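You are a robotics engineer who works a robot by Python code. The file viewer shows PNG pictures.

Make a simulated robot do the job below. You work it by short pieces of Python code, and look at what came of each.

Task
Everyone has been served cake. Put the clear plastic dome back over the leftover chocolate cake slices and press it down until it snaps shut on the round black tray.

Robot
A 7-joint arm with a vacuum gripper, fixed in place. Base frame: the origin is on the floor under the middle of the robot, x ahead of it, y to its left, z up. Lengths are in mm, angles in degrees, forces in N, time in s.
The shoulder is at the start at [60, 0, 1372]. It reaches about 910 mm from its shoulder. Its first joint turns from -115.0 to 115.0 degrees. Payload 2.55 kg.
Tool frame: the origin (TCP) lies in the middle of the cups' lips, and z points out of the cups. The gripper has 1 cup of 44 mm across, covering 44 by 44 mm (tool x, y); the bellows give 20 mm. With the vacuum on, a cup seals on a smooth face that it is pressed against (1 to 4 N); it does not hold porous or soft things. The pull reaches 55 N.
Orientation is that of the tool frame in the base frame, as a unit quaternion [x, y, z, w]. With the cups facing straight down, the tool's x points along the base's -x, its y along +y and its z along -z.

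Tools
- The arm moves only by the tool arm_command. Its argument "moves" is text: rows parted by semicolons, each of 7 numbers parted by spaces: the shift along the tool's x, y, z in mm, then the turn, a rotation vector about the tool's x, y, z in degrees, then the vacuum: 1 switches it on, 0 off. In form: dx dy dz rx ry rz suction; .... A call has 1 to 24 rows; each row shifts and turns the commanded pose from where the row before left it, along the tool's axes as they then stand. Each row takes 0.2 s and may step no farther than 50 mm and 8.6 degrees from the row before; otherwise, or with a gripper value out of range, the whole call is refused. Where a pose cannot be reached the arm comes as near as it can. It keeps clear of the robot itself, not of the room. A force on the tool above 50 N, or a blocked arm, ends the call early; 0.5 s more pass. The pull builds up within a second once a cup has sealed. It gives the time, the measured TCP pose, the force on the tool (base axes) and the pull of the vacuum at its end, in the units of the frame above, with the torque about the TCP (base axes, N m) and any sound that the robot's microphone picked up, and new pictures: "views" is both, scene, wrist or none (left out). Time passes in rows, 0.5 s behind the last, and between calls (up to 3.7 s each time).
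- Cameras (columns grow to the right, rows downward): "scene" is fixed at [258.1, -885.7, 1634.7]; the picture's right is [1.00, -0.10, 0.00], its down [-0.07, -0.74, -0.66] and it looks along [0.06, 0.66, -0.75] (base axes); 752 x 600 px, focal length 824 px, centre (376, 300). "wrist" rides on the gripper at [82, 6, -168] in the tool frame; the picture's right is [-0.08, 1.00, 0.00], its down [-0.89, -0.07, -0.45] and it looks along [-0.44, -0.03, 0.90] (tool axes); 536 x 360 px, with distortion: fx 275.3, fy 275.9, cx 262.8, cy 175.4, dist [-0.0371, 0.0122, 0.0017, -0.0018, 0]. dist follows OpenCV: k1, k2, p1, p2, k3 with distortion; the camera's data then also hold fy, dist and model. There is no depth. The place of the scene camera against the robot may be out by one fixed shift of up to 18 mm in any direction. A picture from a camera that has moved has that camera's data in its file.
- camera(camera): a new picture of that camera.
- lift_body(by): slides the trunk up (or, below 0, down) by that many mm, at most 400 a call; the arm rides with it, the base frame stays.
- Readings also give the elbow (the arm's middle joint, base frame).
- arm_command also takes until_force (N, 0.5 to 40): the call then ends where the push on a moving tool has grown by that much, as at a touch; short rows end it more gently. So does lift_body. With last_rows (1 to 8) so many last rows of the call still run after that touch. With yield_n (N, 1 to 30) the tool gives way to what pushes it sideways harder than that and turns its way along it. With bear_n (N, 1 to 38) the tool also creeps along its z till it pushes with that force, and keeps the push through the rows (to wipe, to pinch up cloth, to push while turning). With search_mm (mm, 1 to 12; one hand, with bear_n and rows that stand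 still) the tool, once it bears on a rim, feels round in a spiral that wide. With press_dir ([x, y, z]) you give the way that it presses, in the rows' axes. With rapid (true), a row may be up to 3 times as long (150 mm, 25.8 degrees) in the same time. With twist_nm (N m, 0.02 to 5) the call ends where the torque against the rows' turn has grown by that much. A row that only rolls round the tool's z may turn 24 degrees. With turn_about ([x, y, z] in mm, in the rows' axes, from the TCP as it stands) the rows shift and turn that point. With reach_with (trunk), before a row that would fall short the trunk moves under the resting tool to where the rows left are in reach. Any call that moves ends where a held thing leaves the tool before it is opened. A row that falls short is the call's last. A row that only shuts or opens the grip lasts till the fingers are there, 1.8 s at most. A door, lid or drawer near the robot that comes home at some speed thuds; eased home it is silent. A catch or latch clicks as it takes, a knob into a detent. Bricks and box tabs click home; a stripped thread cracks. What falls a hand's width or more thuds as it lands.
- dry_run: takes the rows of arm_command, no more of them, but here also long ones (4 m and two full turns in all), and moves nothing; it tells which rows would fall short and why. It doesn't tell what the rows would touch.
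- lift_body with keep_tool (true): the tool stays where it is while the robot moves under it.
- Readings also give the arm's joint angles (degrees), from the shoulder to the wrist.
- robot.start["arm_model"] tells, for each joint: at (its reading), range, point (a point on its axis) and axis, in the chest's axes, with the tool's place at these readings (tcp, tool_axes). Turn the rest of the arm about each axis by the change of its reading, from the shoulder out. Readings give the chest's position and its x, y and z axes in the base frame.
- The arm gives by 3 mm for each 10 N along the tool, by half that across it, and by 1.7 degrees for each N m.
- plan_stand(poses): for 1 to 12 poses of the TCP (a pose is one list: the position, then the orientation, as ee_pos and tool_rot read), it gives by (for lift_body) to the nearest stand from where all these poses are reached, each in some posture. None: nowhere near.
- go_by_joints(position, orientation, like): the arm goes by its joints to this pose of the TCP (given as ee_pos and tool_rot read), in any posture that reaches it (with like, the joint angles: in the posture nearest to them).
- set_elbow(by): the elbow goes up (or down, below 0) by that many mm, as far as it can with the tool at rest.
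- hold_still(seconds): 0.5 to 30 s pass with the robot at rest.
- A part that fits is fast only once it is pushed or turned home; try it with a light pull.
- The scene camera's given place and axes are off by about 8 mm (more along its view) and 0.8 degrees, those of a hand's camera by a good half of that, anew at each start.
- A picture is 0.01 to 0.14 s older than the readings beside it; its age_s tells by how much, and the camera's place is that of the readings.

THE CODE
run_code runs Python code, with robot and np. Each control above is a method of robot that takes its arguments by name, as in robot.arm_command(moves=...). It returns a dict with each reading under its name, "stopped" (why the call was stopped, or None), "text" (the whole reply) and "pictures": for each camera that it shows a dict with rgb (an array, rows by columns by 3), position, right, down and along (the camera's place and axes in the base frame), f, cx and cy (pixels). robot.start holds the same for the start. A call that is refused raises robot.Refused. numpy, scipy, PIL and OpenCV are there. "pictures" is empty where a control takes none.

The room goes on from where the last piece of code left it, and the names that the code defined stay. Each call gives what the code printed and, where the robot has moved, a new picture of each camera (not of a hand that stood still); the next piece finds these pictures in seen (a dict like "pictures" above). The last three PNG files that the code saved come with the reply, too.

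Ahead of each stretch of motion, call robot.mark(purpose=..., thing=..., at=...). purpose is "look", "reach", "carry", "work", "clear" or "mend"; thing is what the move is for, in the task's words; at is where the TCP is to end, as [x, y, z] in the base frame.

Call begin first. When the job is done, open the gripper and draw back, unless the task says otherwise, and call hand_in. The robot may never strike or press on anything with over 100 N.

Request:
begin()

```text
The code runs in /workdir/runs/start0.
clock: 0.0
ee_pos: [89.4, -387.3, 1216.4]
tool_rot: [-0.001, 1.0, 0.0, 0.0]
contact_force: [0.8, 0.1, 0.7]
torque: [0.02, 0.02, -0.03]
pull: 0.0
joint angles: [85.5, 12.7, 6.5, 109.8, 0.0, 51.0, -85.5]
elbow: [69.8, -120.1, 1661.7]
trunk travel left (down, up): [-924.0, 66.0]
chest position: [-0.5, 0.1, 1371.1]
chest axes: [[1.0, 0.0, 0.0006], [0.0, 1.0, 0.0003], [-0.0006, -0.0003, 1.0]]
at 0 s; pictures: scene, wrist
```

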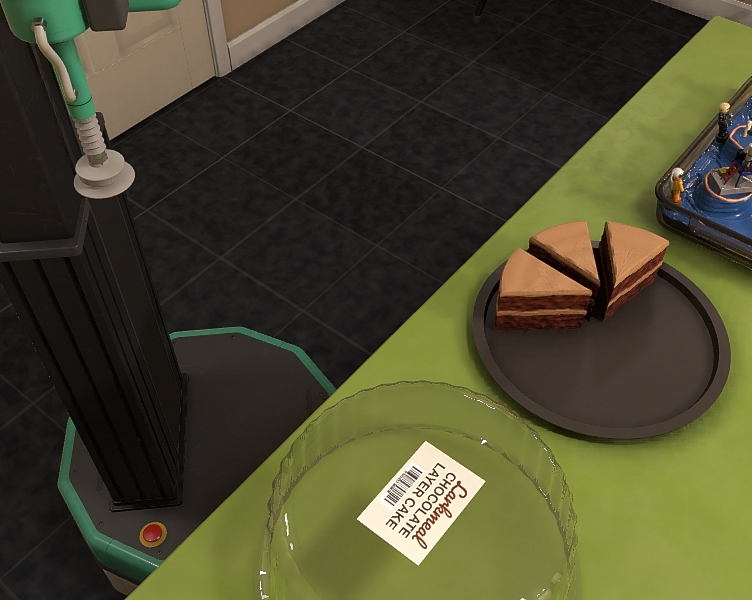

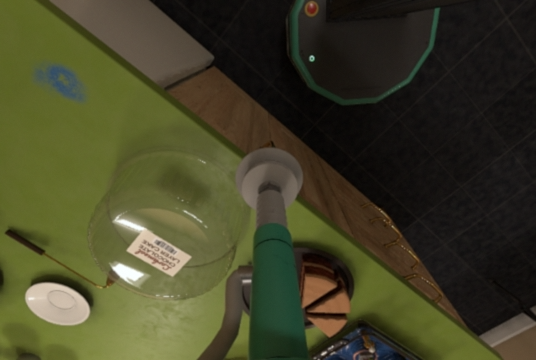

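```python
import numpy as np, cv2
from PIL import Image
s=robot.start
print(s.keys())
for k,v in s.items():
    if k!='pictures': print(k,v)
for c,p in s['pictures'].items():
    print(c,{k:v for k,v in p.items() if k!='rgb'})
sc=s['pictures']['scene']; wr=s['pictures']['wrist']
Image.fromarray(sc['rgb']).crop((230,340,620,600)).resize((1560,1040),Image.LANCZOS).save('a.png')
Image.fromarray(sc['rgb']).crop((450,190,752,460)).resize((1208,1080),Image.LANCZOS).save('b.png')
Image.fromarray(wr['rgb']).crop((60,120,420,360)).resize((1440,960),Image.LANCZOS).save('c.png')
```

```text
dict_keys(['stopped', 'text', 'clock', 'ee_pos', 'tool_rot', 'contact_force', 'torque', 'pull', 'joint angles', 'elbow', 'trunk travel left (down, up)', 'chest position', 'chest axes', 'pictures', 'arm_model'])
stopped None
text clock: 0.0
ee_pos: [89.4, -387.3, 1216.4]
tool_rot: [-0.001, 1.0, 0.0, 0.0]
contact_force: [0.8, 0.1, 0.7]
torque: [0.02, 0.02, -0.03]
pull: 0.0
joint angles: [85.5, 12.7, 6.5, 109.8, 0.0, 51.0, -85.5]
elbow: [69.8, -120.1, 1661.7]
trunk travel left (down, up): [-924.0, 66.0]
chest position: [-0.5, 0.1, 1371.1]
chest axes: [[1.0, 0.0, 0.0006], [0.0, 1.0, 0.0003], [-0.0006, -0.0003, 1.0]]
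clock 0.0
ee_pos [89.4, -387.3, 1216.4]
tool_rot [-0.001, 1.0, 0.0, 0.0]
contact_force [0.8, 0.1, 0.7]
torque [0.02, 0.02, -0.03]
pull 0.0
joint angles [85.5, 12.7, 6.5, 109.8, 0.0, 51.0, -85.5]
elbow [69.8, -120.1, 1661.7]
trunk travel left (down, up) [-924.0, 66.0]
chest position [-0.5, 0.1, 1371.1]
chest axes [[1.0, 0.0, 0.0006], [0.0, 1.0, 0.0003], [-0.0006, -0.0003, 1.0]]
arm_model {'at': [85.49, 12.72, 6.47, 109.82, 0.0, 50.99, -85.49], 'range': [[-112.0, 112.0], [-18.0, 155.0], [-26.0, 95.0], [2.0, 147.0], [-164.0, 164.0], [-115.0, 55.0], [-172.0, 172.0]], 'point': [[60.8, 0.3, -99.8], [60.8, 0.4, 0.2], [63.6, -34.0, 153.2], [70.4, -119.0, 289.6], [78.4, -219.9, 253.7], [91.4, -386.5, 118.4], [91.4, -386.5, 48.4]], 'axis': [[-0.0006, -0.0003, -1.0], [0.9969, 0.0787, -0.0006], [0.9969, 0.0787, -0.0006], [0.9969, 0.0787, -0.0006], [0.0608, -0.7748, -0.6293], [0.9969, 0.0787, -0.0007], [-0.0006, -0.0003, -1.0]], 'slides': [False, False, False, False, False, False, False], 'tcp': [91.3, -386.6, -154.6], 'tool_axes': [[-1.0, 0.0, 0.0006], [0.0, 1.0, -0.0003], [-0.0006, -0.0003, -1.0]]}
scene {'position': array([ 258.1, -885.7, 1634.7]), 'right': array([ 0.9954, -0.0953,  0.    ]), 'down': array([-0.0712, -0.7436, -0.6648]), 'along': array([ 0.0634,  0.6618, -0.747 ]), 'f': 824.2, 'cx': 376.0, 'cy': 300.0, 'age_s': 0.063}
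wrist {'position': array([   6.6, -381.4, 1385.3]), 'right': array([ 7.930e-02,  9.969e-01, -2.000e-04]), 'down': array([ 0.8929, -0.0709,  0.4445]), 'along': array([ 0.4431, -0.0354, -0.8957]), 'f': 275.3, 'cx': 262.8, 'cy': 175.4, 'fy': 275.9, 'dist': array([-0.0371,  0.0122,  0.0017, -0.0018,  0.    ]), 'model': 'radial', 'age_s': 0.02}
at 0 s; pictures: a.png, b.png, c.png
```

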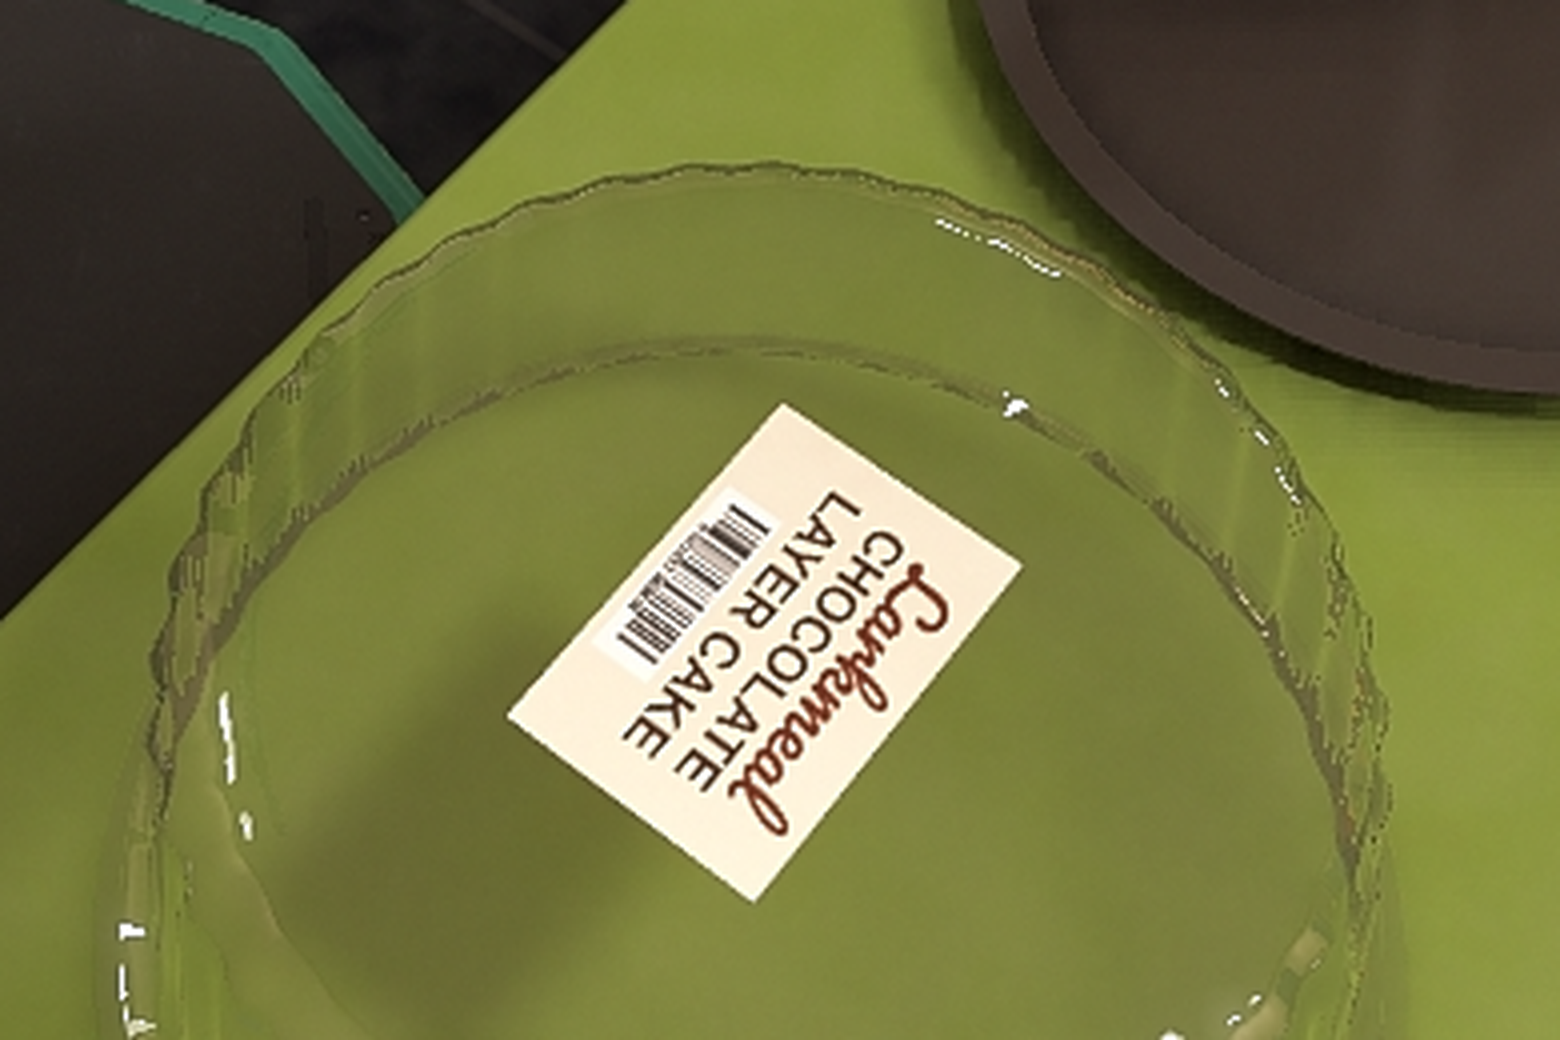

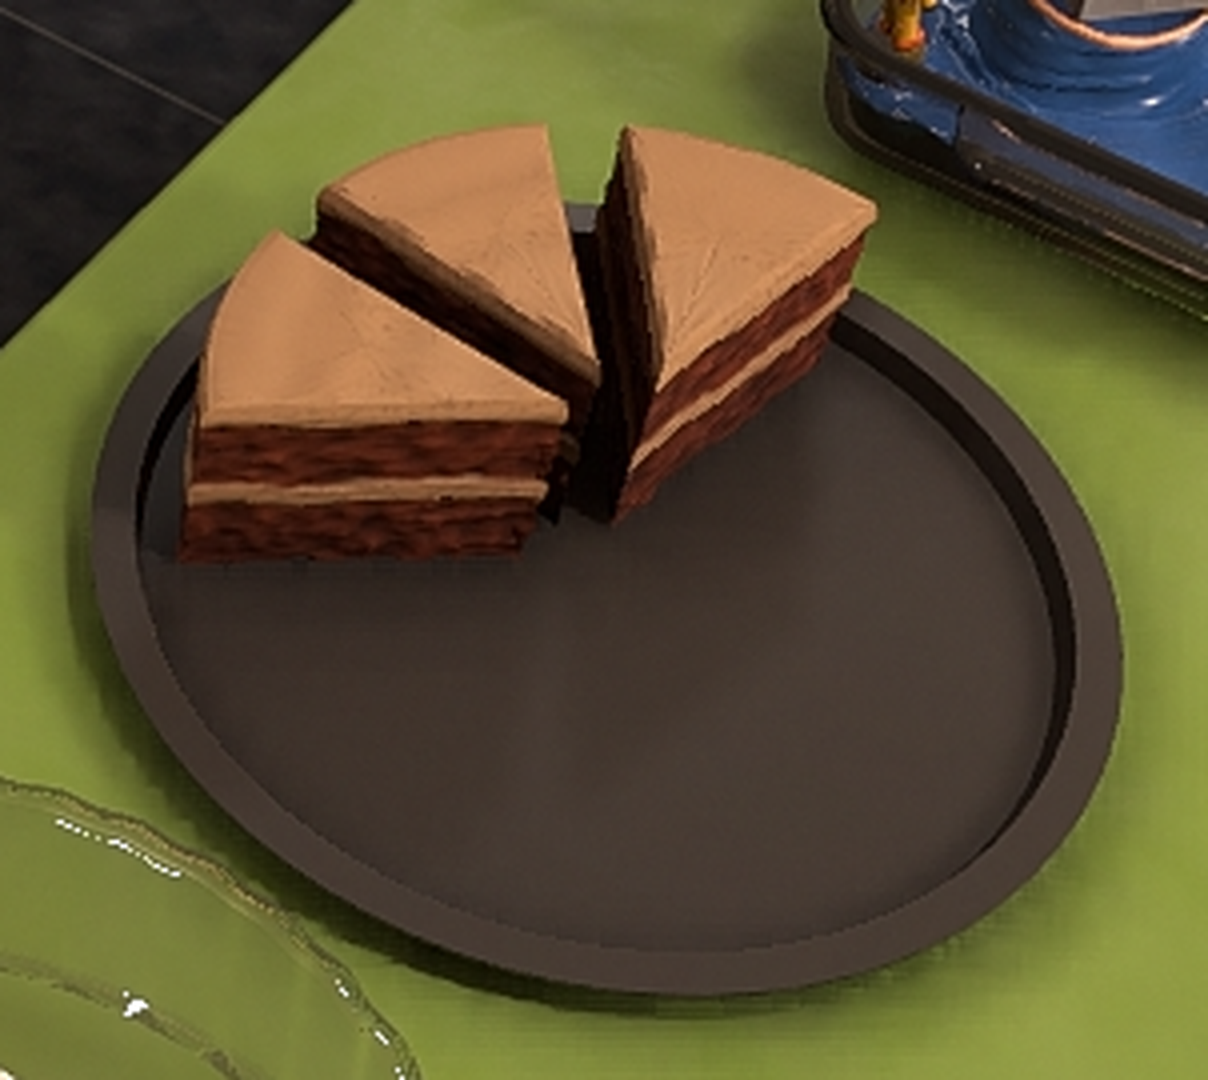

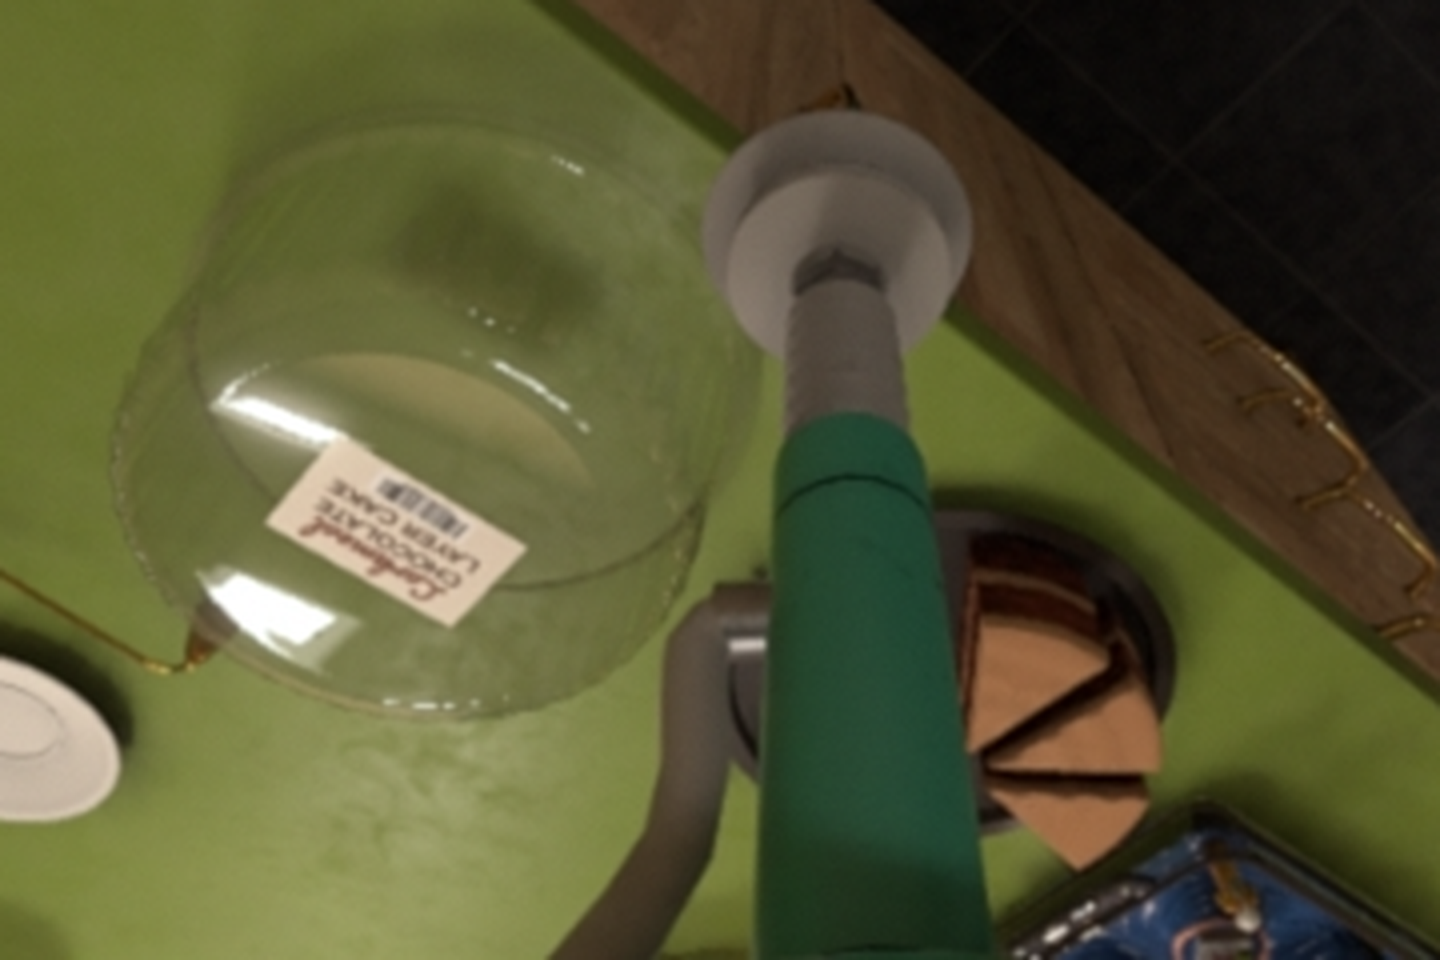

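```python
from scipy.spatial.transform import Rotation as Rot
from scipy.optimize import least_squares
def ray(p,uv):
    uv=np.array(uv,float)
    if 'dist' in p:
        K=np.array([[p['f'],0,p['cx']],[0,p['fy'],p['cy']],[0,0,1]])
        xy=cv2.undistortPoints(uv.reshape(-1,1,2),K,np.array(p['dist'])).reshape(-1,2)
    else:
        xy=(uv.reshape(-1,2)-[p['cx'],p['cy']])/p['f']
    d=xy[:,:1]*p['right']+xy[:,1:]*p['down']+p['along']
    d/=np.linalg.norm(d,axis=1,keepdims=True)
    return d if uv.ndim>1 else d[0]
def proj(p,X):
    X=np.atleast_2d(X)-p['position']
    c=np.stack([X@p['right'],X@p['down'],X@p['along']],1)
    x=c[:,0]/c[:,2];y=c[:,1]/c[:,2]
    if 'dist' in p:
        k1,k2,p1,p2,k3=p['dist'];r2=x*x+y*y;k=1+k1*r2+k2*r2*r2+k3*r2**3
        x,y=x*k+2*p1*x*y+p2*(r2+2*x*x),y*k+p1*(r2+2*y*y)+2*p2*x*y
    return np.stack([p['f']*x+p['cx'],p.get('fy',p['f'])*y+p['cy']],1)
def tri(obs):
    A=np.zeros((3,3));b=np.zeros(3)
    for p,uv in obs:
        d=ray(p,uv);M=np.eye(3)-np.outer(d,d);A+=M;b+=M@p['position']
    X=np.linalg.solve(A,b)
    return X,[np.linalg.norm(np.cross(X-p['position'],ray(p,uv))) for p,uv in obs]
def onz(p,uv,z):
    d=np.atleast_2d(ray(p,uv)); return p['position']+d*((z-p['position'][2])/d[:,2:3])
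def un(pt,o,k=4): return np.array(pt)/k+o-0.5
pairs=[(un((783,403),(230,340)),un((528,548),(60,120))),(un((507,715),(230,340)),un((341,433),(60,120))),(un((1023,566),(230,340)),un((452,627),(60,120))),(un((755,903),(230,340)),un((265,523),(60,120)))]
for a,b in [((200,418),(980,615)),((278,230),(1110,660)),((567,405),(970,750)),((322,190),(1135,672)),((546,125),(1160,770)),((598,365),(985,768)),((628,126),(1147,800)),((877,208),(1080,870)),((665,385),(990,788))]:
    pairs.append((un(a,(450,190)),un(b,(60,120))))
for a,b in pairs:
    X,e=tri([(sc,a),(wr,b)]);print(X.round(1),np.round(e,1))
print(proj(sc,np.array(s['ee_pos'])),proj(wr,np.array(s['ee_pos'])))
Image.fromarray(sc['rgb']).crop((40,90,180,230)).resize((1120,1120),Image.LANCZOS).save('a.png')
```

```text
[ 329.2 -522.8 1035.2] [7.8 7.8]
[ 265.4 -586.3 1033.4] [7.5 7.5]
[ 372.4 -565.5 1034.8] [8. 8.]
[ 308.4 -630.2 1034.5] [8.2 8.2]
[ 437.2 -325.8  985.9] [9.8 9.8]
[ 472.9 -259.5  986.8] [9.3 9.3]
[ 534.  -332.4  988. ] [9.6 9.6]
[ 488.6 -243.8  983.6] [10.8 10.8]
[ 556.7 -228.8  990.1] [9.3 9.3]
[ 543.2 -324.6  993.3] [10.2 10.2]
[ 577.9 -235.   993. ] [9.8 9.8]
[ 639.1 -270.2  990.5] [8.8 8.8]
[ 565.  -323.1  986. ] [6.8 6.8]
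[[ 94.89486413 194.93803283]] [[263.85051589 174.33618336]]
at 0 s; pictures: a.png
```

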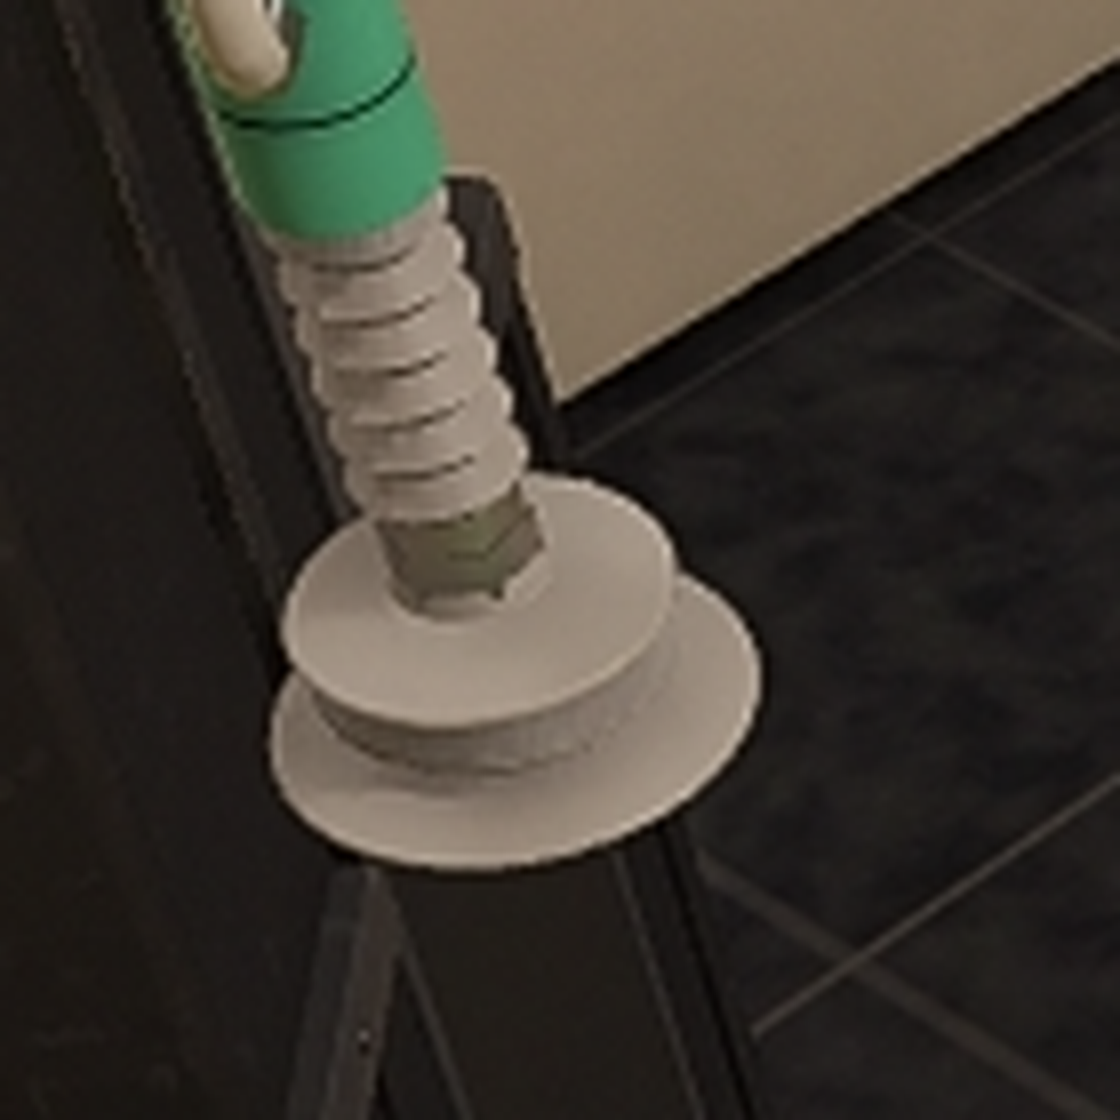

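```python
from scipy.ndimage import map_coordinates, gaussian_filter
def samp(img,pts):
    return np.stack([map_coordinates(img[...,c].astype(float),[pts[...,1],pts[...,0]],order=1,mode='nearest') for c in range(3)],-1)
def snap(img,pts,nrm,w=2.5,sig=0.6,tw=1.0):
    im=gaussian_filter(img.astype(float),(sig,sig,0))
    t=np.arange(-w,w+1e-6,0.1);out=[];st=[]
    for p,n in zip(pts,nrm):
        tg=np.array([-n[1],n[0]])
        g=0
        for a in (-tw,0,tw):
            q=p+a*tg+t[:,None]*n
            g=g+(samp(im,q+0.5*n)-samp(im,q-0.5*n))/3
        g=np.linalg.norm(g,axis=1);i=g.argmax()
        lo=i
        while lo>0 and g[lo-1]>0.6*g[i]:lo-=1
        hi=i
        while hi<len(t)-1 and g[hi+1]>0.6*g[i]:hi+=1
        ww=g[lo:hi+1]-0.6*g[i]
        out.append(p+n*(t[lo:hi+1]@ww)/ww.sum());st.append(g[i] if 0<i<len(t)-1 else 0)
    return np.array(out),np.array(st)
def quad(img,c,w=2.0):
    c=np.array(c,float)
    for it in range(2):
        L=[]
        for i in range(4):
            a,b=c[i],c[(i+1)%4];d=(b-a)/np.linalg.norm(b-a);n=np.array([-d[1],d[0]])
            P=a+np.linspace(.12,.88,25)[:,None]*(b-a)
            q,st=snap(img,P,[n]*25,w);q=q[st>0.5*np.median(st)]
            vx,vy,x0,y0=cv2.fitLine(q.astype(np.float32),cv2.DIST_HUBER,0.3,0.01,0.01).ravel()
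            L.append(np.array([-vy,vx,vy*x0-vx*y0],float))
        c=np.array([(lambda h:h[:2]/h[2])(np.cross(L[i-1],L[i])) for i in range(4)])
    return c
def ell_pts(pts,angs):
    (x,y),(a,b),th=cv2.fitEllipse(np.array(pts,np.float32));th=np.radians(th)
    R=np.array([[np.cos(th),-np.sin(th)],[np.sin(th),np.cos(th)]]);M=R@np.diag([4/a**2,4/b**2])@R.T
    u=np.stack([np.cos(np.radians(angs)),np.sin(np.radians(angs))],1)
    r=1/np.sqrt(np.einsum('ij,jk,ik->i',u,M,u));n=u@M;n/=np.linalg.norm(n,axis=1,keepdims=True)
    return np.array([x,y])+u*r[:,None],n
def ell_snap(img,seed,angs,w=2.0):
    P,n=ell_pts(seed,angs);q,st=snap(img,P,n,w);return q[st>1.5]
def show(img,box,k,sets,name,gain=1.0):
    im=np.array(Image.fromarray(np.clip(img*gain,0,255).astype(np.uint8)).crop(box).resize(((box[2]-box[0])*k,(box[3]-box[1])*k),Image.BICUBIC))
    cols=[(255,0,0),(0,255,255),(255,255,0),(255,0,255),(0,0,255),(255,255,255)]
    for S,c in zip(sets,cols*3):
        for p in np.atleast_2d(S):
            q=(p+0.5-box[:2])*k-0.5
            if np.all(np.abs(q)<1e4): cv2.circle(im,(int(round(q[0])),int(round(q[1]))),2,c,-1)
    Image.fromarray(im).save(name)
lab_s=quad(sc['rgb'],[pairs[i][0] for i in (0,1,3,2)]);lab_w0=quad(wr['rgb'],[pairs[i][1] for i in (0,1,3,2)])
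print(lab_s,lab_w0)
cup_s0=ell_snap(sc['rgb'],[un(p,(40,90),8) for p in [(272,745),(285,685),(330,835),(470,869),(620,835),(730,755),(762,680),(735,610),(690,577)]],np.r_[-32:182:6])
cup_w=ell_snap(wr['rgb'],[un(p,(60,120),4) for p in [(703,230),(735,155),(840,110),(935,150),(972,230),(958,285),(718,285)]],np.r_[158:382:6])
tro_s=ell_snap(sc['rgb'],[un(p,(450,190),4) for p in [(215,292),(120,400),(92,520),(150,720),(350,905),(700,995),(1000,900),(1123,660),(1050,450),(870,298)]],np.r_[-48:218:3])
tri_s=ell_snap(sc['rgb'],[un(p,(450,190),4) for p in [(190,370),(137,510),(190,700),(400,880),(700,950),(980,855),(1076,650),(1010,460),(850,322)]],np.r_[-46:208:3])
show(sc['rgb'],(450,190,752,460),4,[tro_s,tri_s],'a.png',1.5)
show(sc['rgb'],(40,90,180,230),6,[cup_s0],'b.png')
show(wr['rgb'],(220,130,380,350),6,[cup_w],'c.png',2)
```

```text
[[425.1709075  440.17699974]
 [356.01361008 518.50402117]
 [417.95653716 565.26581818]
 [485.33506706 480.82977729]] [[191.49358014 256.39316244]
 [144.21680684 227.75907922]
 [125.38462221 250.28107841]
 [172.1844073  276.61962499]]
at 0 s; pictures: a.png, b.png, c.png
```

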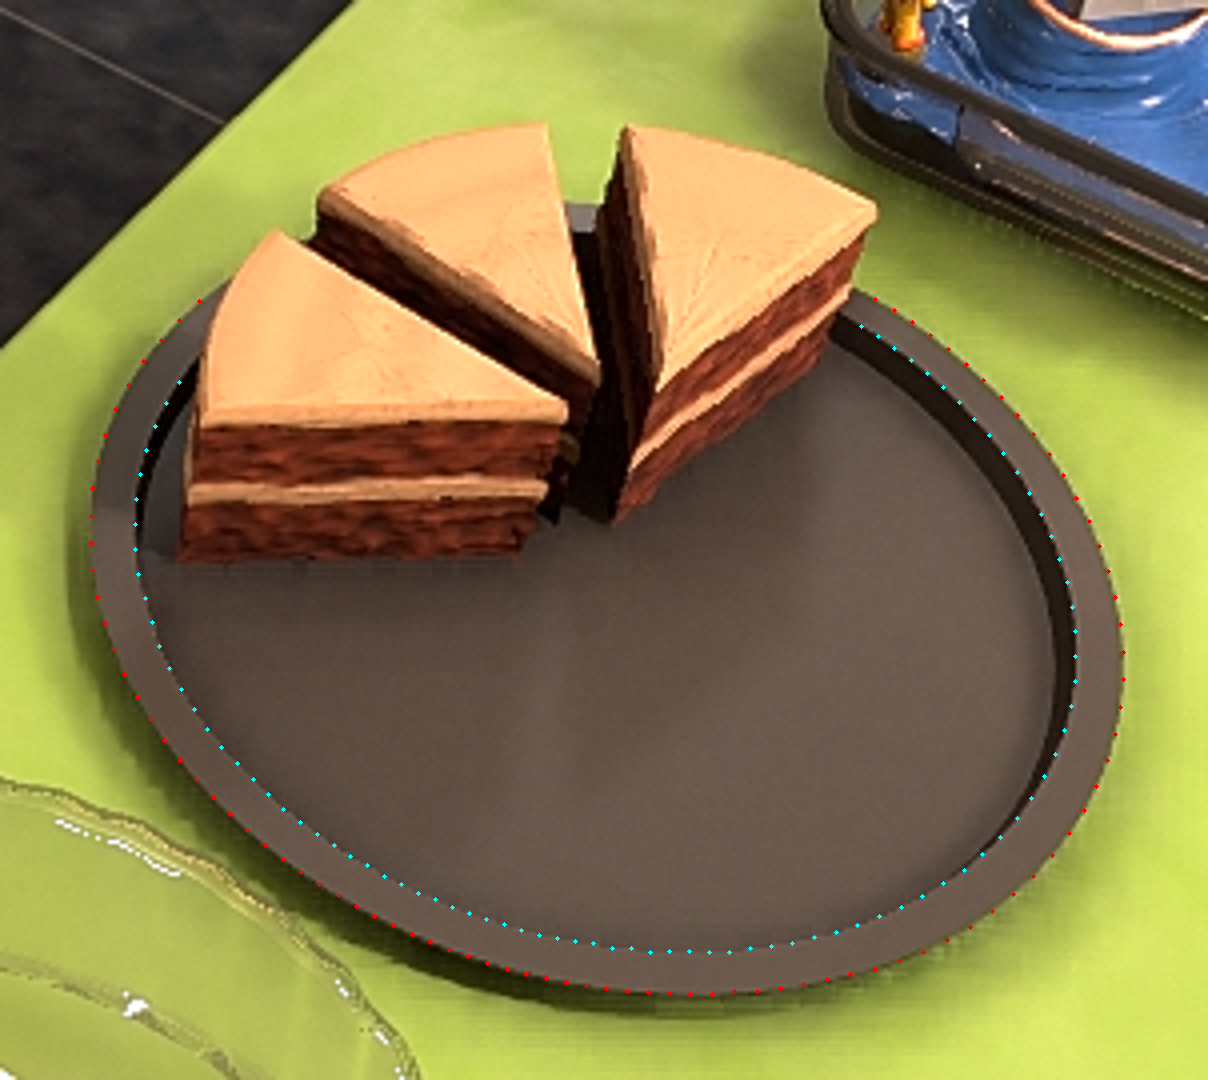

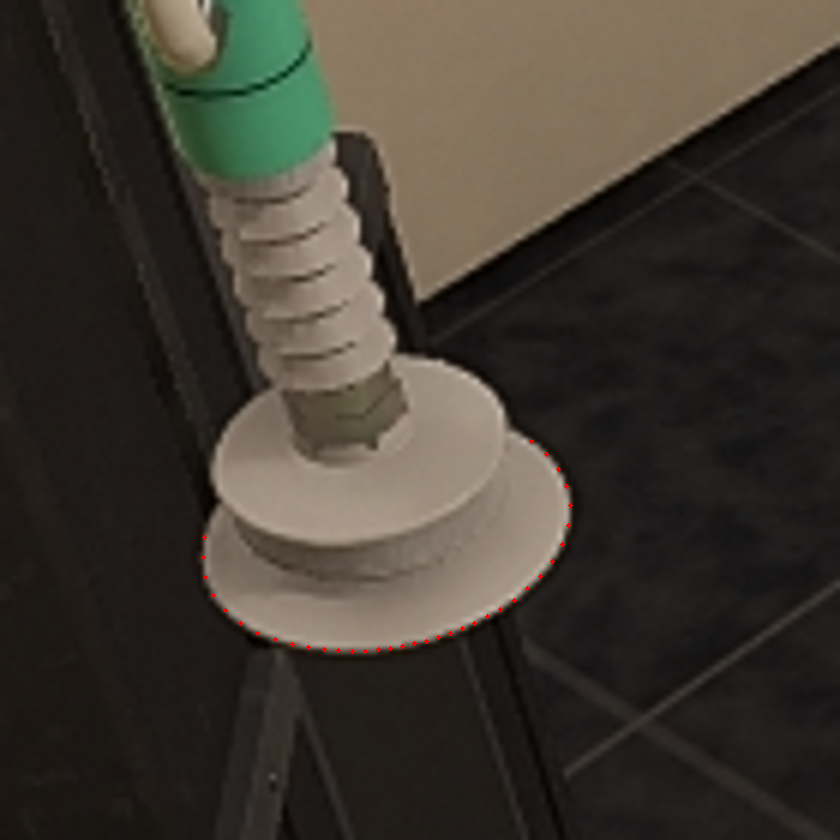

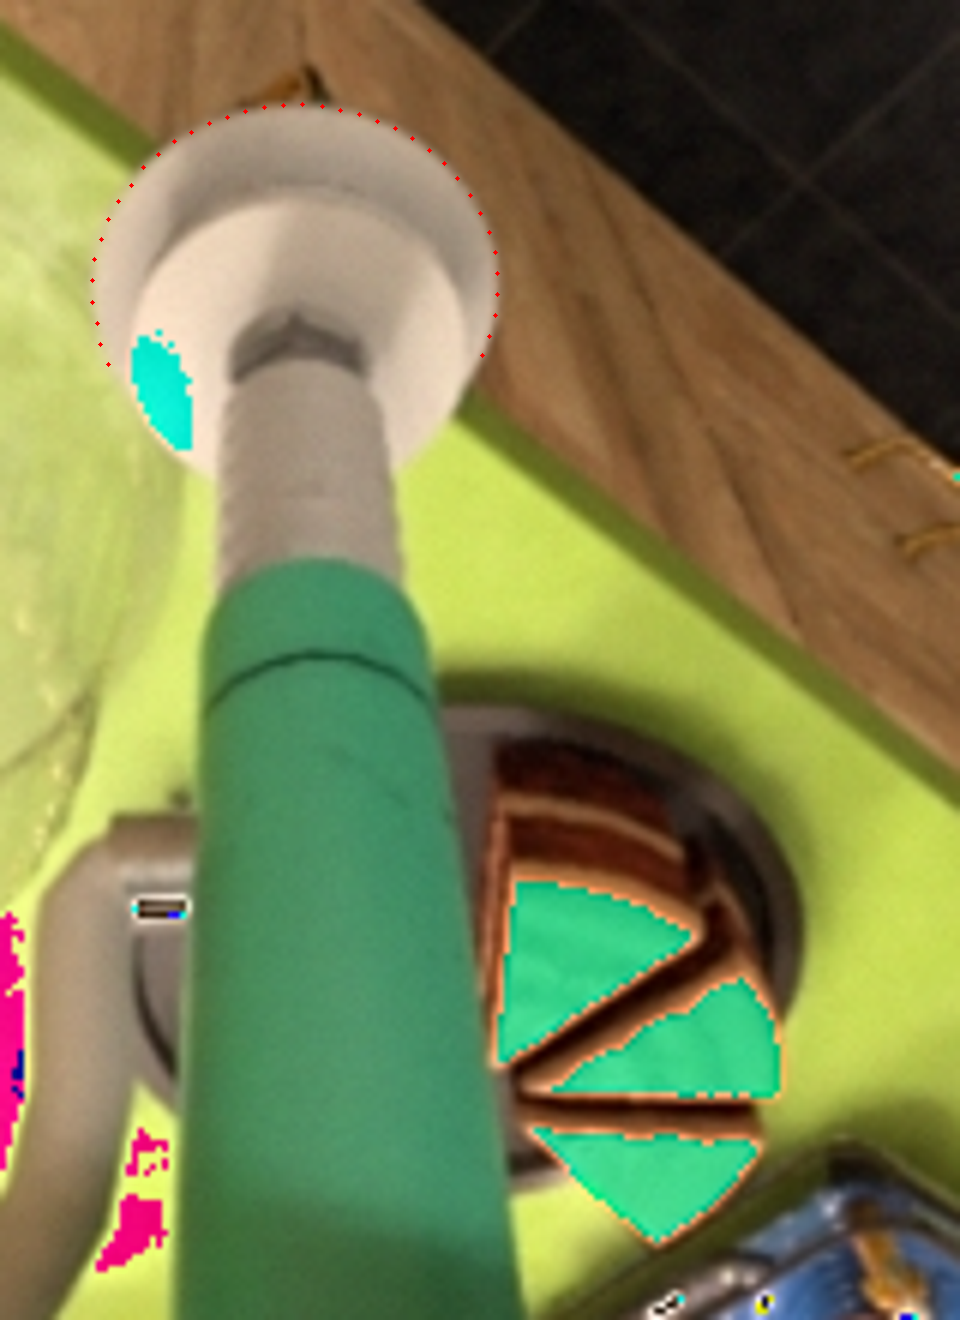

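```python
def pose(r): return np.array(r['ee_pos'],float),Rot.from_quat(r['tool_rot']).as_matrix()
def corr(p,e):
    q=dict(p);B=np.stack([p['right'],p['down'],p['along']],1)
    U,_,V=np.linalg.svd(B);B=U@V
    q['position']=p['position']+B@e[:3];B=B@Rot.from_rotvec(np.radians(e[3:6])).as_matrix()
    q['right'],q['down'],q['along']=B.T;return q
def circ(c,r,R=np.eye(3),angs=np.r_[0:360:4]):
    a=np.radians(angs);return np.array(c)+r*(np.cos(a)[:,None]*R[:,0]+np.sin(a)[:,None]*R[:,1])
def cres(p,uv,c,r,n=np.array([0,0,1.])):
    c=np.array(c)
    def f(uv):
        d=ray(p,uv);X=p['position']+d*(((c-p['position'])@n)/(d@n))[:,None];return np.linalg.norm(X-c,axis=1)-r
    f0=f(uv);g=np.hypot(f(uv+[.5,0])-f0,f(uv+[0,.5])-f0)*2
    return f0/g
def solve(P0,fun,verbose=True):
    keys=list(P0);sz=[np.size(P0[k]) for k in keys];ix=np.cumsum([0]+sz)
    unp=lambda x:{k:x[ix[i]:ix[i+1]].reshape(np.shape(P0[k])) for i,k in enumerate(keys)}
    x0=np.concatenate([np.ravel(P0[k]).astype(float) for k in keys])
    r=least_squares(lambda x:np.concatenate([np.ravel(v) for v in fun(unp(x)).values()]),x0,loss='soft_l1',f_scale=1.5,x_scale='jac')
    C=np.linalg.pinv(r.jac.T@r.jac);P=unp(r.x);S=unp(np.sqrt(np.diag(C)))
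    if verbose:
        for k in keys:
            if np.size(P[k])<10: print(k,np.round(P[k],2),'+-',np.round(S[k],2))
        print({k:round(float(np.sqrt(np.mean(np.square(v)))),2) for k,v in fun(P).items()})
    return P
def labpts(l):
    c,sn=np.cos(np.radians(l[3])),np.sin(np.radians(l[3]));u=np.array([c,sn,0])*l[4]/2;v=np.array([-sn,c,0])*l[5]/2
    return l[:3]+np.array([u+v,-u+v,-u-v,u-v])
tro_w0=ell_snap(wr['rgb'],[un(p,(220,130),6) for p in [(450,702),(560,712),(680,762),(770,845),(803,930),(795,1000),(530,1188),(150,1095)]],np.r_[-84:16:5],1.5)
p0,R0=pose(s)
cake_s=np.array([p[0] for p in pairs[4:]]);cake_w0=np.array([p[1] for p in pairs[4:]])
P0=dict(es=np.zeros(6),ew=np.zeros(6),lab=np.array([319,-576,1034,45,90,61.]),tray=np.array([560,-350,935,135,125.]),cup=np.array([22.,0]),cake=np.array([tri([(sc,a),(wr,b)])[0] for a,b in pairs[4:]]))
def fun0(P):
    S=corr(sc,P['es']);W=corr(wr,P['ew']);t=P['tray']
    o={}
    o['ps']=P['es']/[9,9,11,.5,.5,.5];o['pw']=P['ew']/[3,3,4,.3,.3,.3];o['pc']=(P['cup']-[22,0.5])/[.3,.7]
    o['cs']=cres(S,cup_s0,p0-R0[:,2]*P['cup'][1],P['cup'][0],R0[:,2])/.7
    o['cw']=cres(W,cup_w,p0-R0[:,2]*P['cup'][1],P['cup'][0],R0[:,2])/.7
    L=labpts(P['lab']);o['ls']=(proj(S,L)-lab_s)/.3;o['lw']=(proj(W,L)-lab_w0)/.3
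    o['to']=cres(S,tro_s,t[:3],t[3])/.7;o['ti']=cres(S,tri_s,t[:3],t[4])/.7;o['tw']=cres(W,tro_w0,t[:3],t[3])/1
    o['ks']=(proj(S,P['cake'])-cake_s)/1.5;o['kw']=(proj(W,P['cake'])-cake_w0)/1.5
    return o
P=solve(P0,fun0)
S=corr(sc,P['es']);W=corr(wr,P['ew'])
l=P['lab']
show(wr['rgb'],(60,120,280,320),6,[proj(W,circ([l[0],l[1],P['tray'][2]-14],P['tray'][4]))],'a.png',1.5)
show(sc['rgb'],(230,340,620,600),4,[proj(S,circ([l[0],l[1],P['tray'][2]-14],P['tray'][4]))],'b.png',1.2)
```

```text
es [-15.41   5.84   6.7   -0.69   0.38   0.62] +- [4.04 2.02 8.59 0.12 0.23 0.25]
ew [-4.52 -2.81  3.85 -0.01  0.4  -0.15] +- [0.86 0.72 2.62 0.2  0.26 0.28]
lab [ 310.88 -580.41 1028.64   44.97   90.43   60.44] +- [3.3  2.95 3.34 0.33 1.3  0.88]
tray [ 544.48 -346.88  924.85  138.15  125.95] +- [6.41 3.04 5.01 1.98 1.81]
cup [22.53  0.69] +- [0.31 0.71]
{'ps': 1.13, 'pw': 1.01, 'pc': 1.27, 'cs': 0.17, 'cw': 0.2, 'ls': 0.15, 'lw': 0.57, 'to': 0.29, 'ti': 0.2, 'tw': 0.26, 'ks': 0.24, 'kw': 0.46}
at 0 s; pictures: a.png, b.png
```

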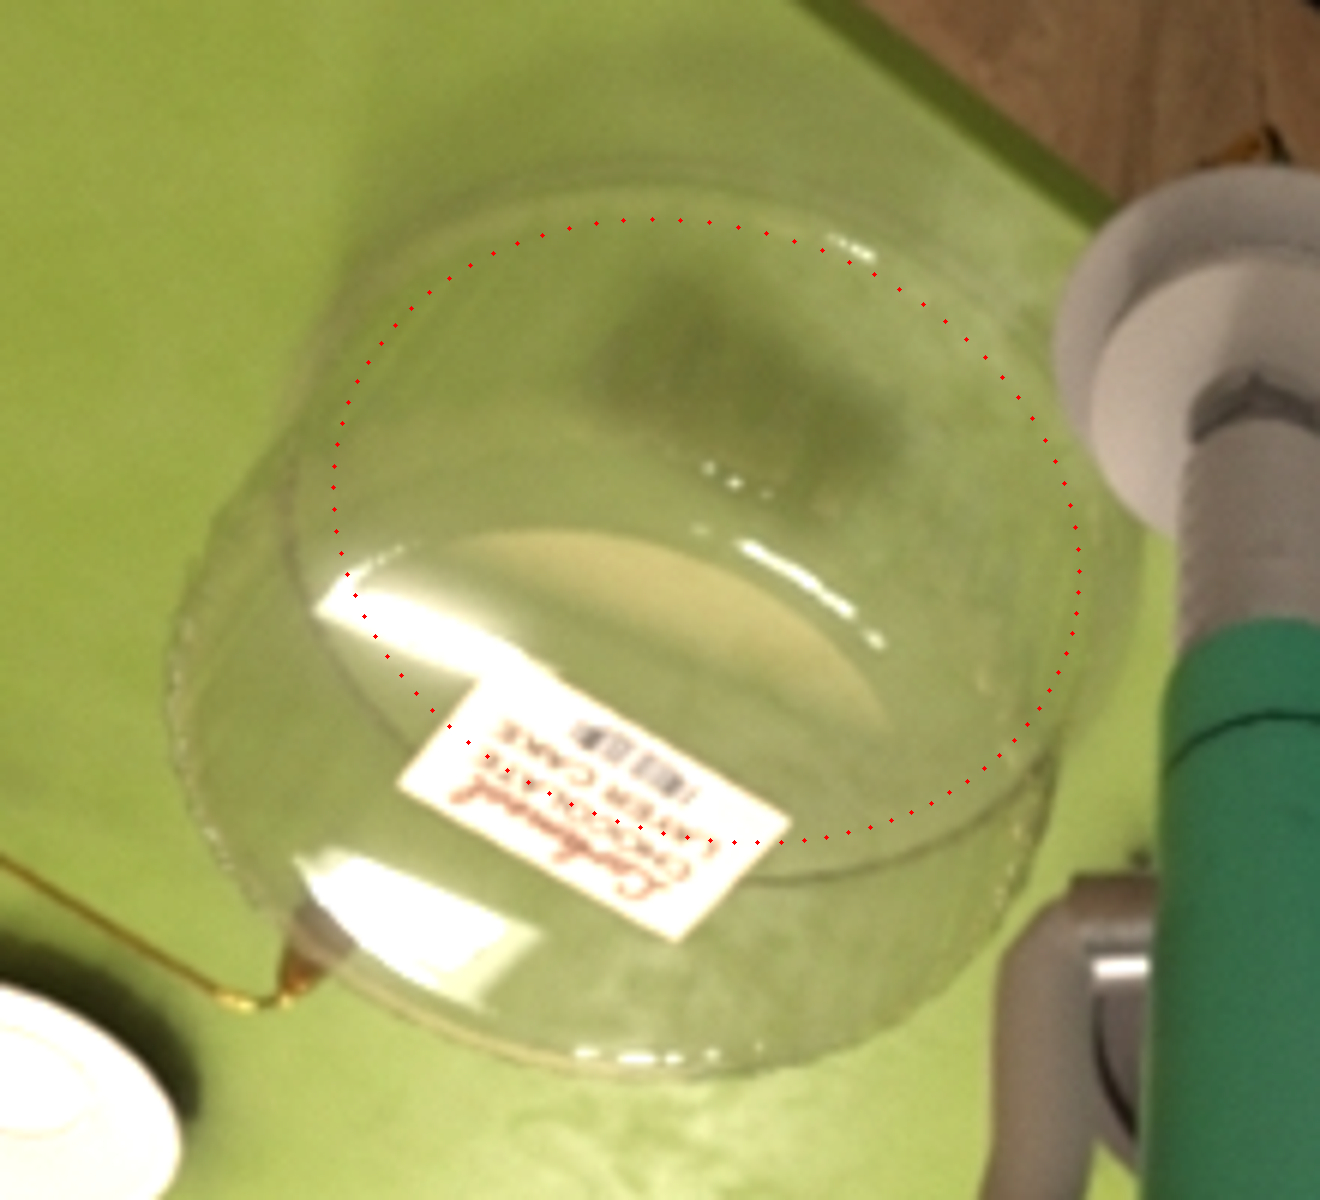

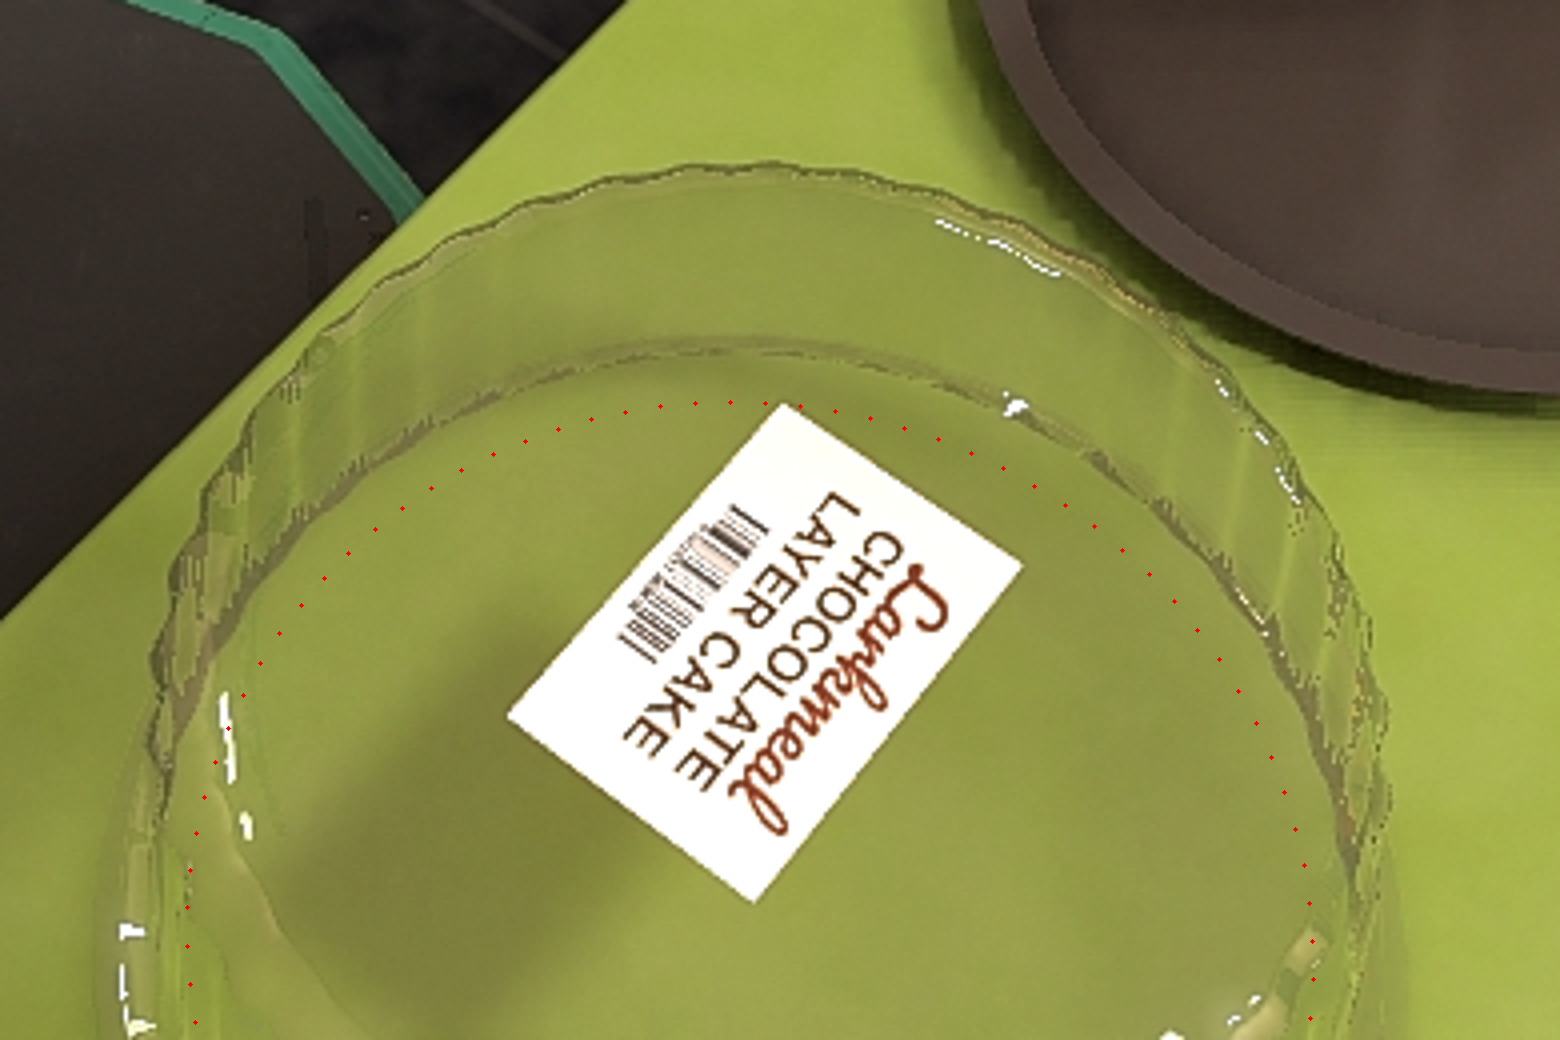

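```python
RD=np.diag([-1.,1,-1])
def rows_for(p,R,pts,suc,Rend=None):
    out=[];n=len(pts);p=np.array(p,float)
    rv=np.zeros(3) if Rend is None else Rot.from_matrix(R.T@Rend).as_rotvec()/n
    for i,q in enumerate(pts):
        d=R.T@(np.array(q)-p);su=suc[i] if hasattr(suc,'__len__') else suc
        out.append(' '.join(f'{v:.3f}' for v in [*d,*np.degrees(rv)])+f' {su}')
        R=R@Rot.from_rotvec(rv).as_matrix();p=np.array(q,float)
    return '; '.join(out)
def bez(ctrl,n):
    from math import comb
    ctrl=np.array(ctrl,float);m=len(ctrl)-1;t=np.linspace(0,1,600)
    C=sum(comb(m,i)*((1-t)**(m-i)*t**i)[:,None]*ctrl[i] for i in range(m+1))
    return along(C,n)
def along(C,n):
    L=np.r_[0,np.cumsum(np.linalg.norm(np.diff(C,axis=0),axis=1))]
    u=(1-np.cos(np.pi*np.arange(1,n+1)/n))/2*L[-1]
    return np.stack([np.interp(u,L,C[:,k]) for k in range(3)],1)
r=robot.dry_run(moves=rows_for(p0,R0,[[200,-484,1190],[311,-580,1090],[311,-580,1015],[311,-580,1140],[430,-460,1150],[544,-347,1140],[544,-347,1000]],0,RD))
print(r['text'])
path=bez([p0,[290,-562,1190],[311,-580,1135],[311,-580,1085]],13)
print(np.linalg.norm(np.diff(np.vstack([p0,path]),axis=0),axis=1).round(1))
print(robot.dry_run(moves=rows_for(p0,R0,path,0,RD))['text'])
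```

```text
would fall short: row 1, 2, 3, 4, 5, 6, 7 (row 1: joint 6 at its end (1 is at the shoulder); short by 33.0 mm and 0.0 degrees; the last pose is in reach with the trunk moved by 50.0 mm; with reach_with the robot looks for a place from which the rows are in reach)
[ 5.1 14.9 23.8 31.4 37.1 40.7 41.9 40.7 37.  31.2 23.7 14.8  5.1]
would fall short: row 6, 7, 8, 9 (row 6: joint 6 at its end (1 is at the shoulder); short by 37.0 mm and 0.0 degrees; no clear posture reaches the last pose from here; it does with the tool turned by [-15.0, 0.0, 0.0] degrees about the base axes; with reach_with the robot looks for a place from which the rows are in reach)
at 0 s; pictures: scene, wrist
```

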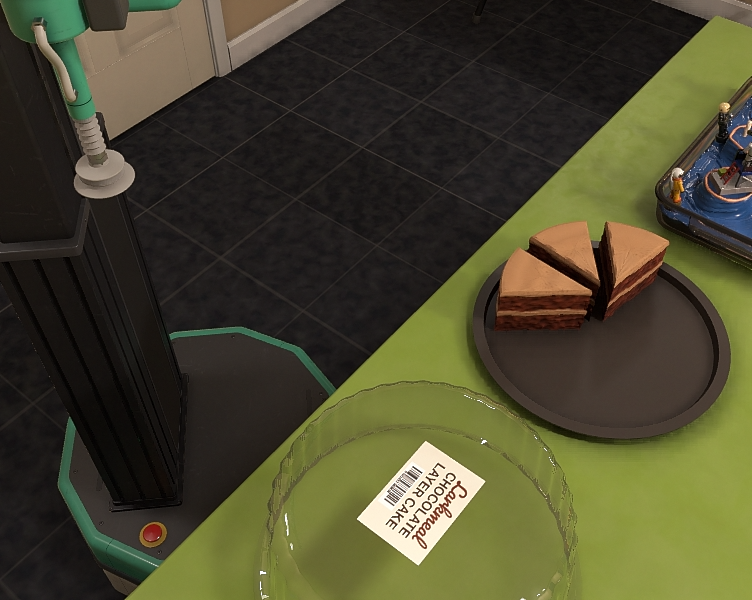

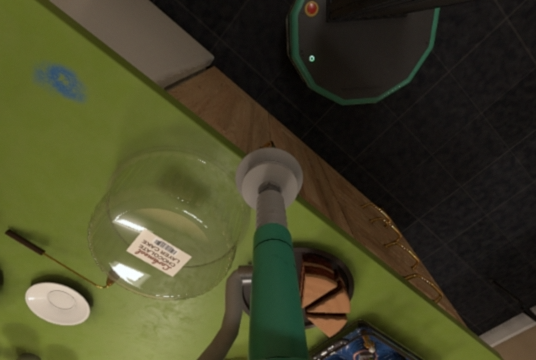

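```python
SH=np.array([60.,0])
def Rlean(p,lean,yaw=0):
    u=np.array(p[:2])-SH;u/=np.linalg.norm(u)
    ax=np.array([u[1],-u[0],0])
    return Rot.from_rotvec(ax*np.radians(lean)).as_matrix()@Rot.from_euler('z',yaw,degrees=True).as_matrix()@RD
D=np.array([311,-580.]);T=np.array([544.5,-347.])
uD=(D-SH)/np.linalg.norm(D-SH);uT=(T-SH)/np.linalg.norm(T-SH)
print(Rlean(D,5)[:,2],uD)
def ps(xy,z,lean): return [float(v) for v in [*xy,z,*Rot.from_matrix(Rlean(xy,lean)).as_quat()]]
for off in (0,20,40,55,70,85):
    for lean in (0,2,4,6,8,10,12):
        a=robot.plan_stand(poses=[ps(D-off*uD,1015,lean)])
        b=robot.plan_stand(poses=[ps(D-off*uD,1015,lean),ps(D-off*uD,1080,lean),ps(T-off*uT,1125,lean),ps(T-off*uT,1005,lean)])
        c=robot.plan_stand(poses=[ps(T-off*uT,1005,lean)])
        print(off,lean,a.get('by'),b.get('by'),c.get('by'))
print(a['text'])
```

```text
[ 0.03461507 -0.079987   -0.9961947 ] [ 0.39716333 -0.91774794]
0 0 None None None
0 2 None None 0.0
0 4 None None -100.0
0 6 None None -100.0
0 8 0.0 0.0 -100.0
0 10 -100.0 0.0 -100.0
0 12 -100.0 0.0 -100.0
20 0 None None 0.0
20 2 None None -100.0
20 4 0.0 None -100.0
20 6 0.0 0.0 -100.0
20 8 -100.0 0.0 -100.0
20 10 -100.0 0.0 -100.0
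20 12 -100.0 0.0 -100.0
40 0 0.0 None -100.0
40 2 0.0 None -100.0
40 4 -100.0 0.0 -100.0
40 6 -100.0 0.0 -100.0
40 8 -100.0 0.0 -100.0
40 10 -100.0 0.0 -100.0
40 12 -100.0 0.0 0.0
55 0 0.0 None -100.0
55 2 0.0 0.0 -100.0
55 4 -100.0 0.0 -100.0
55 6 -100.0 0.0 -100.0
55 8 -100.0 0.0 0.0
55 10 -100.0 0.0 0.0
55 12 -100.0 0.0 0.0
70 0 0.0 0.0 -100.0
70 2 -100.0 0.0 -100.0
70 4 -100.0 0.0 -100.0
70 6 -100.0 0.0 0.0
70 8 -100.0 0.0 0.0
70 10 -100.0 0.0 0.0
70 12 0.0 0.0 0.0
85 0 -100.0 0.0 -100.0
85 2 -100.0 0.0 0.0
85 4 -100.0 0.0 0.0
85 6 -100.0 0.0 0.0
85 8 -100.0 0.0 0.0
85 10 0.0 0.0 0.0
85 12 0.0 0.0 0.0
by: 0.0
at 0 s; pictures: scene, wrist
```

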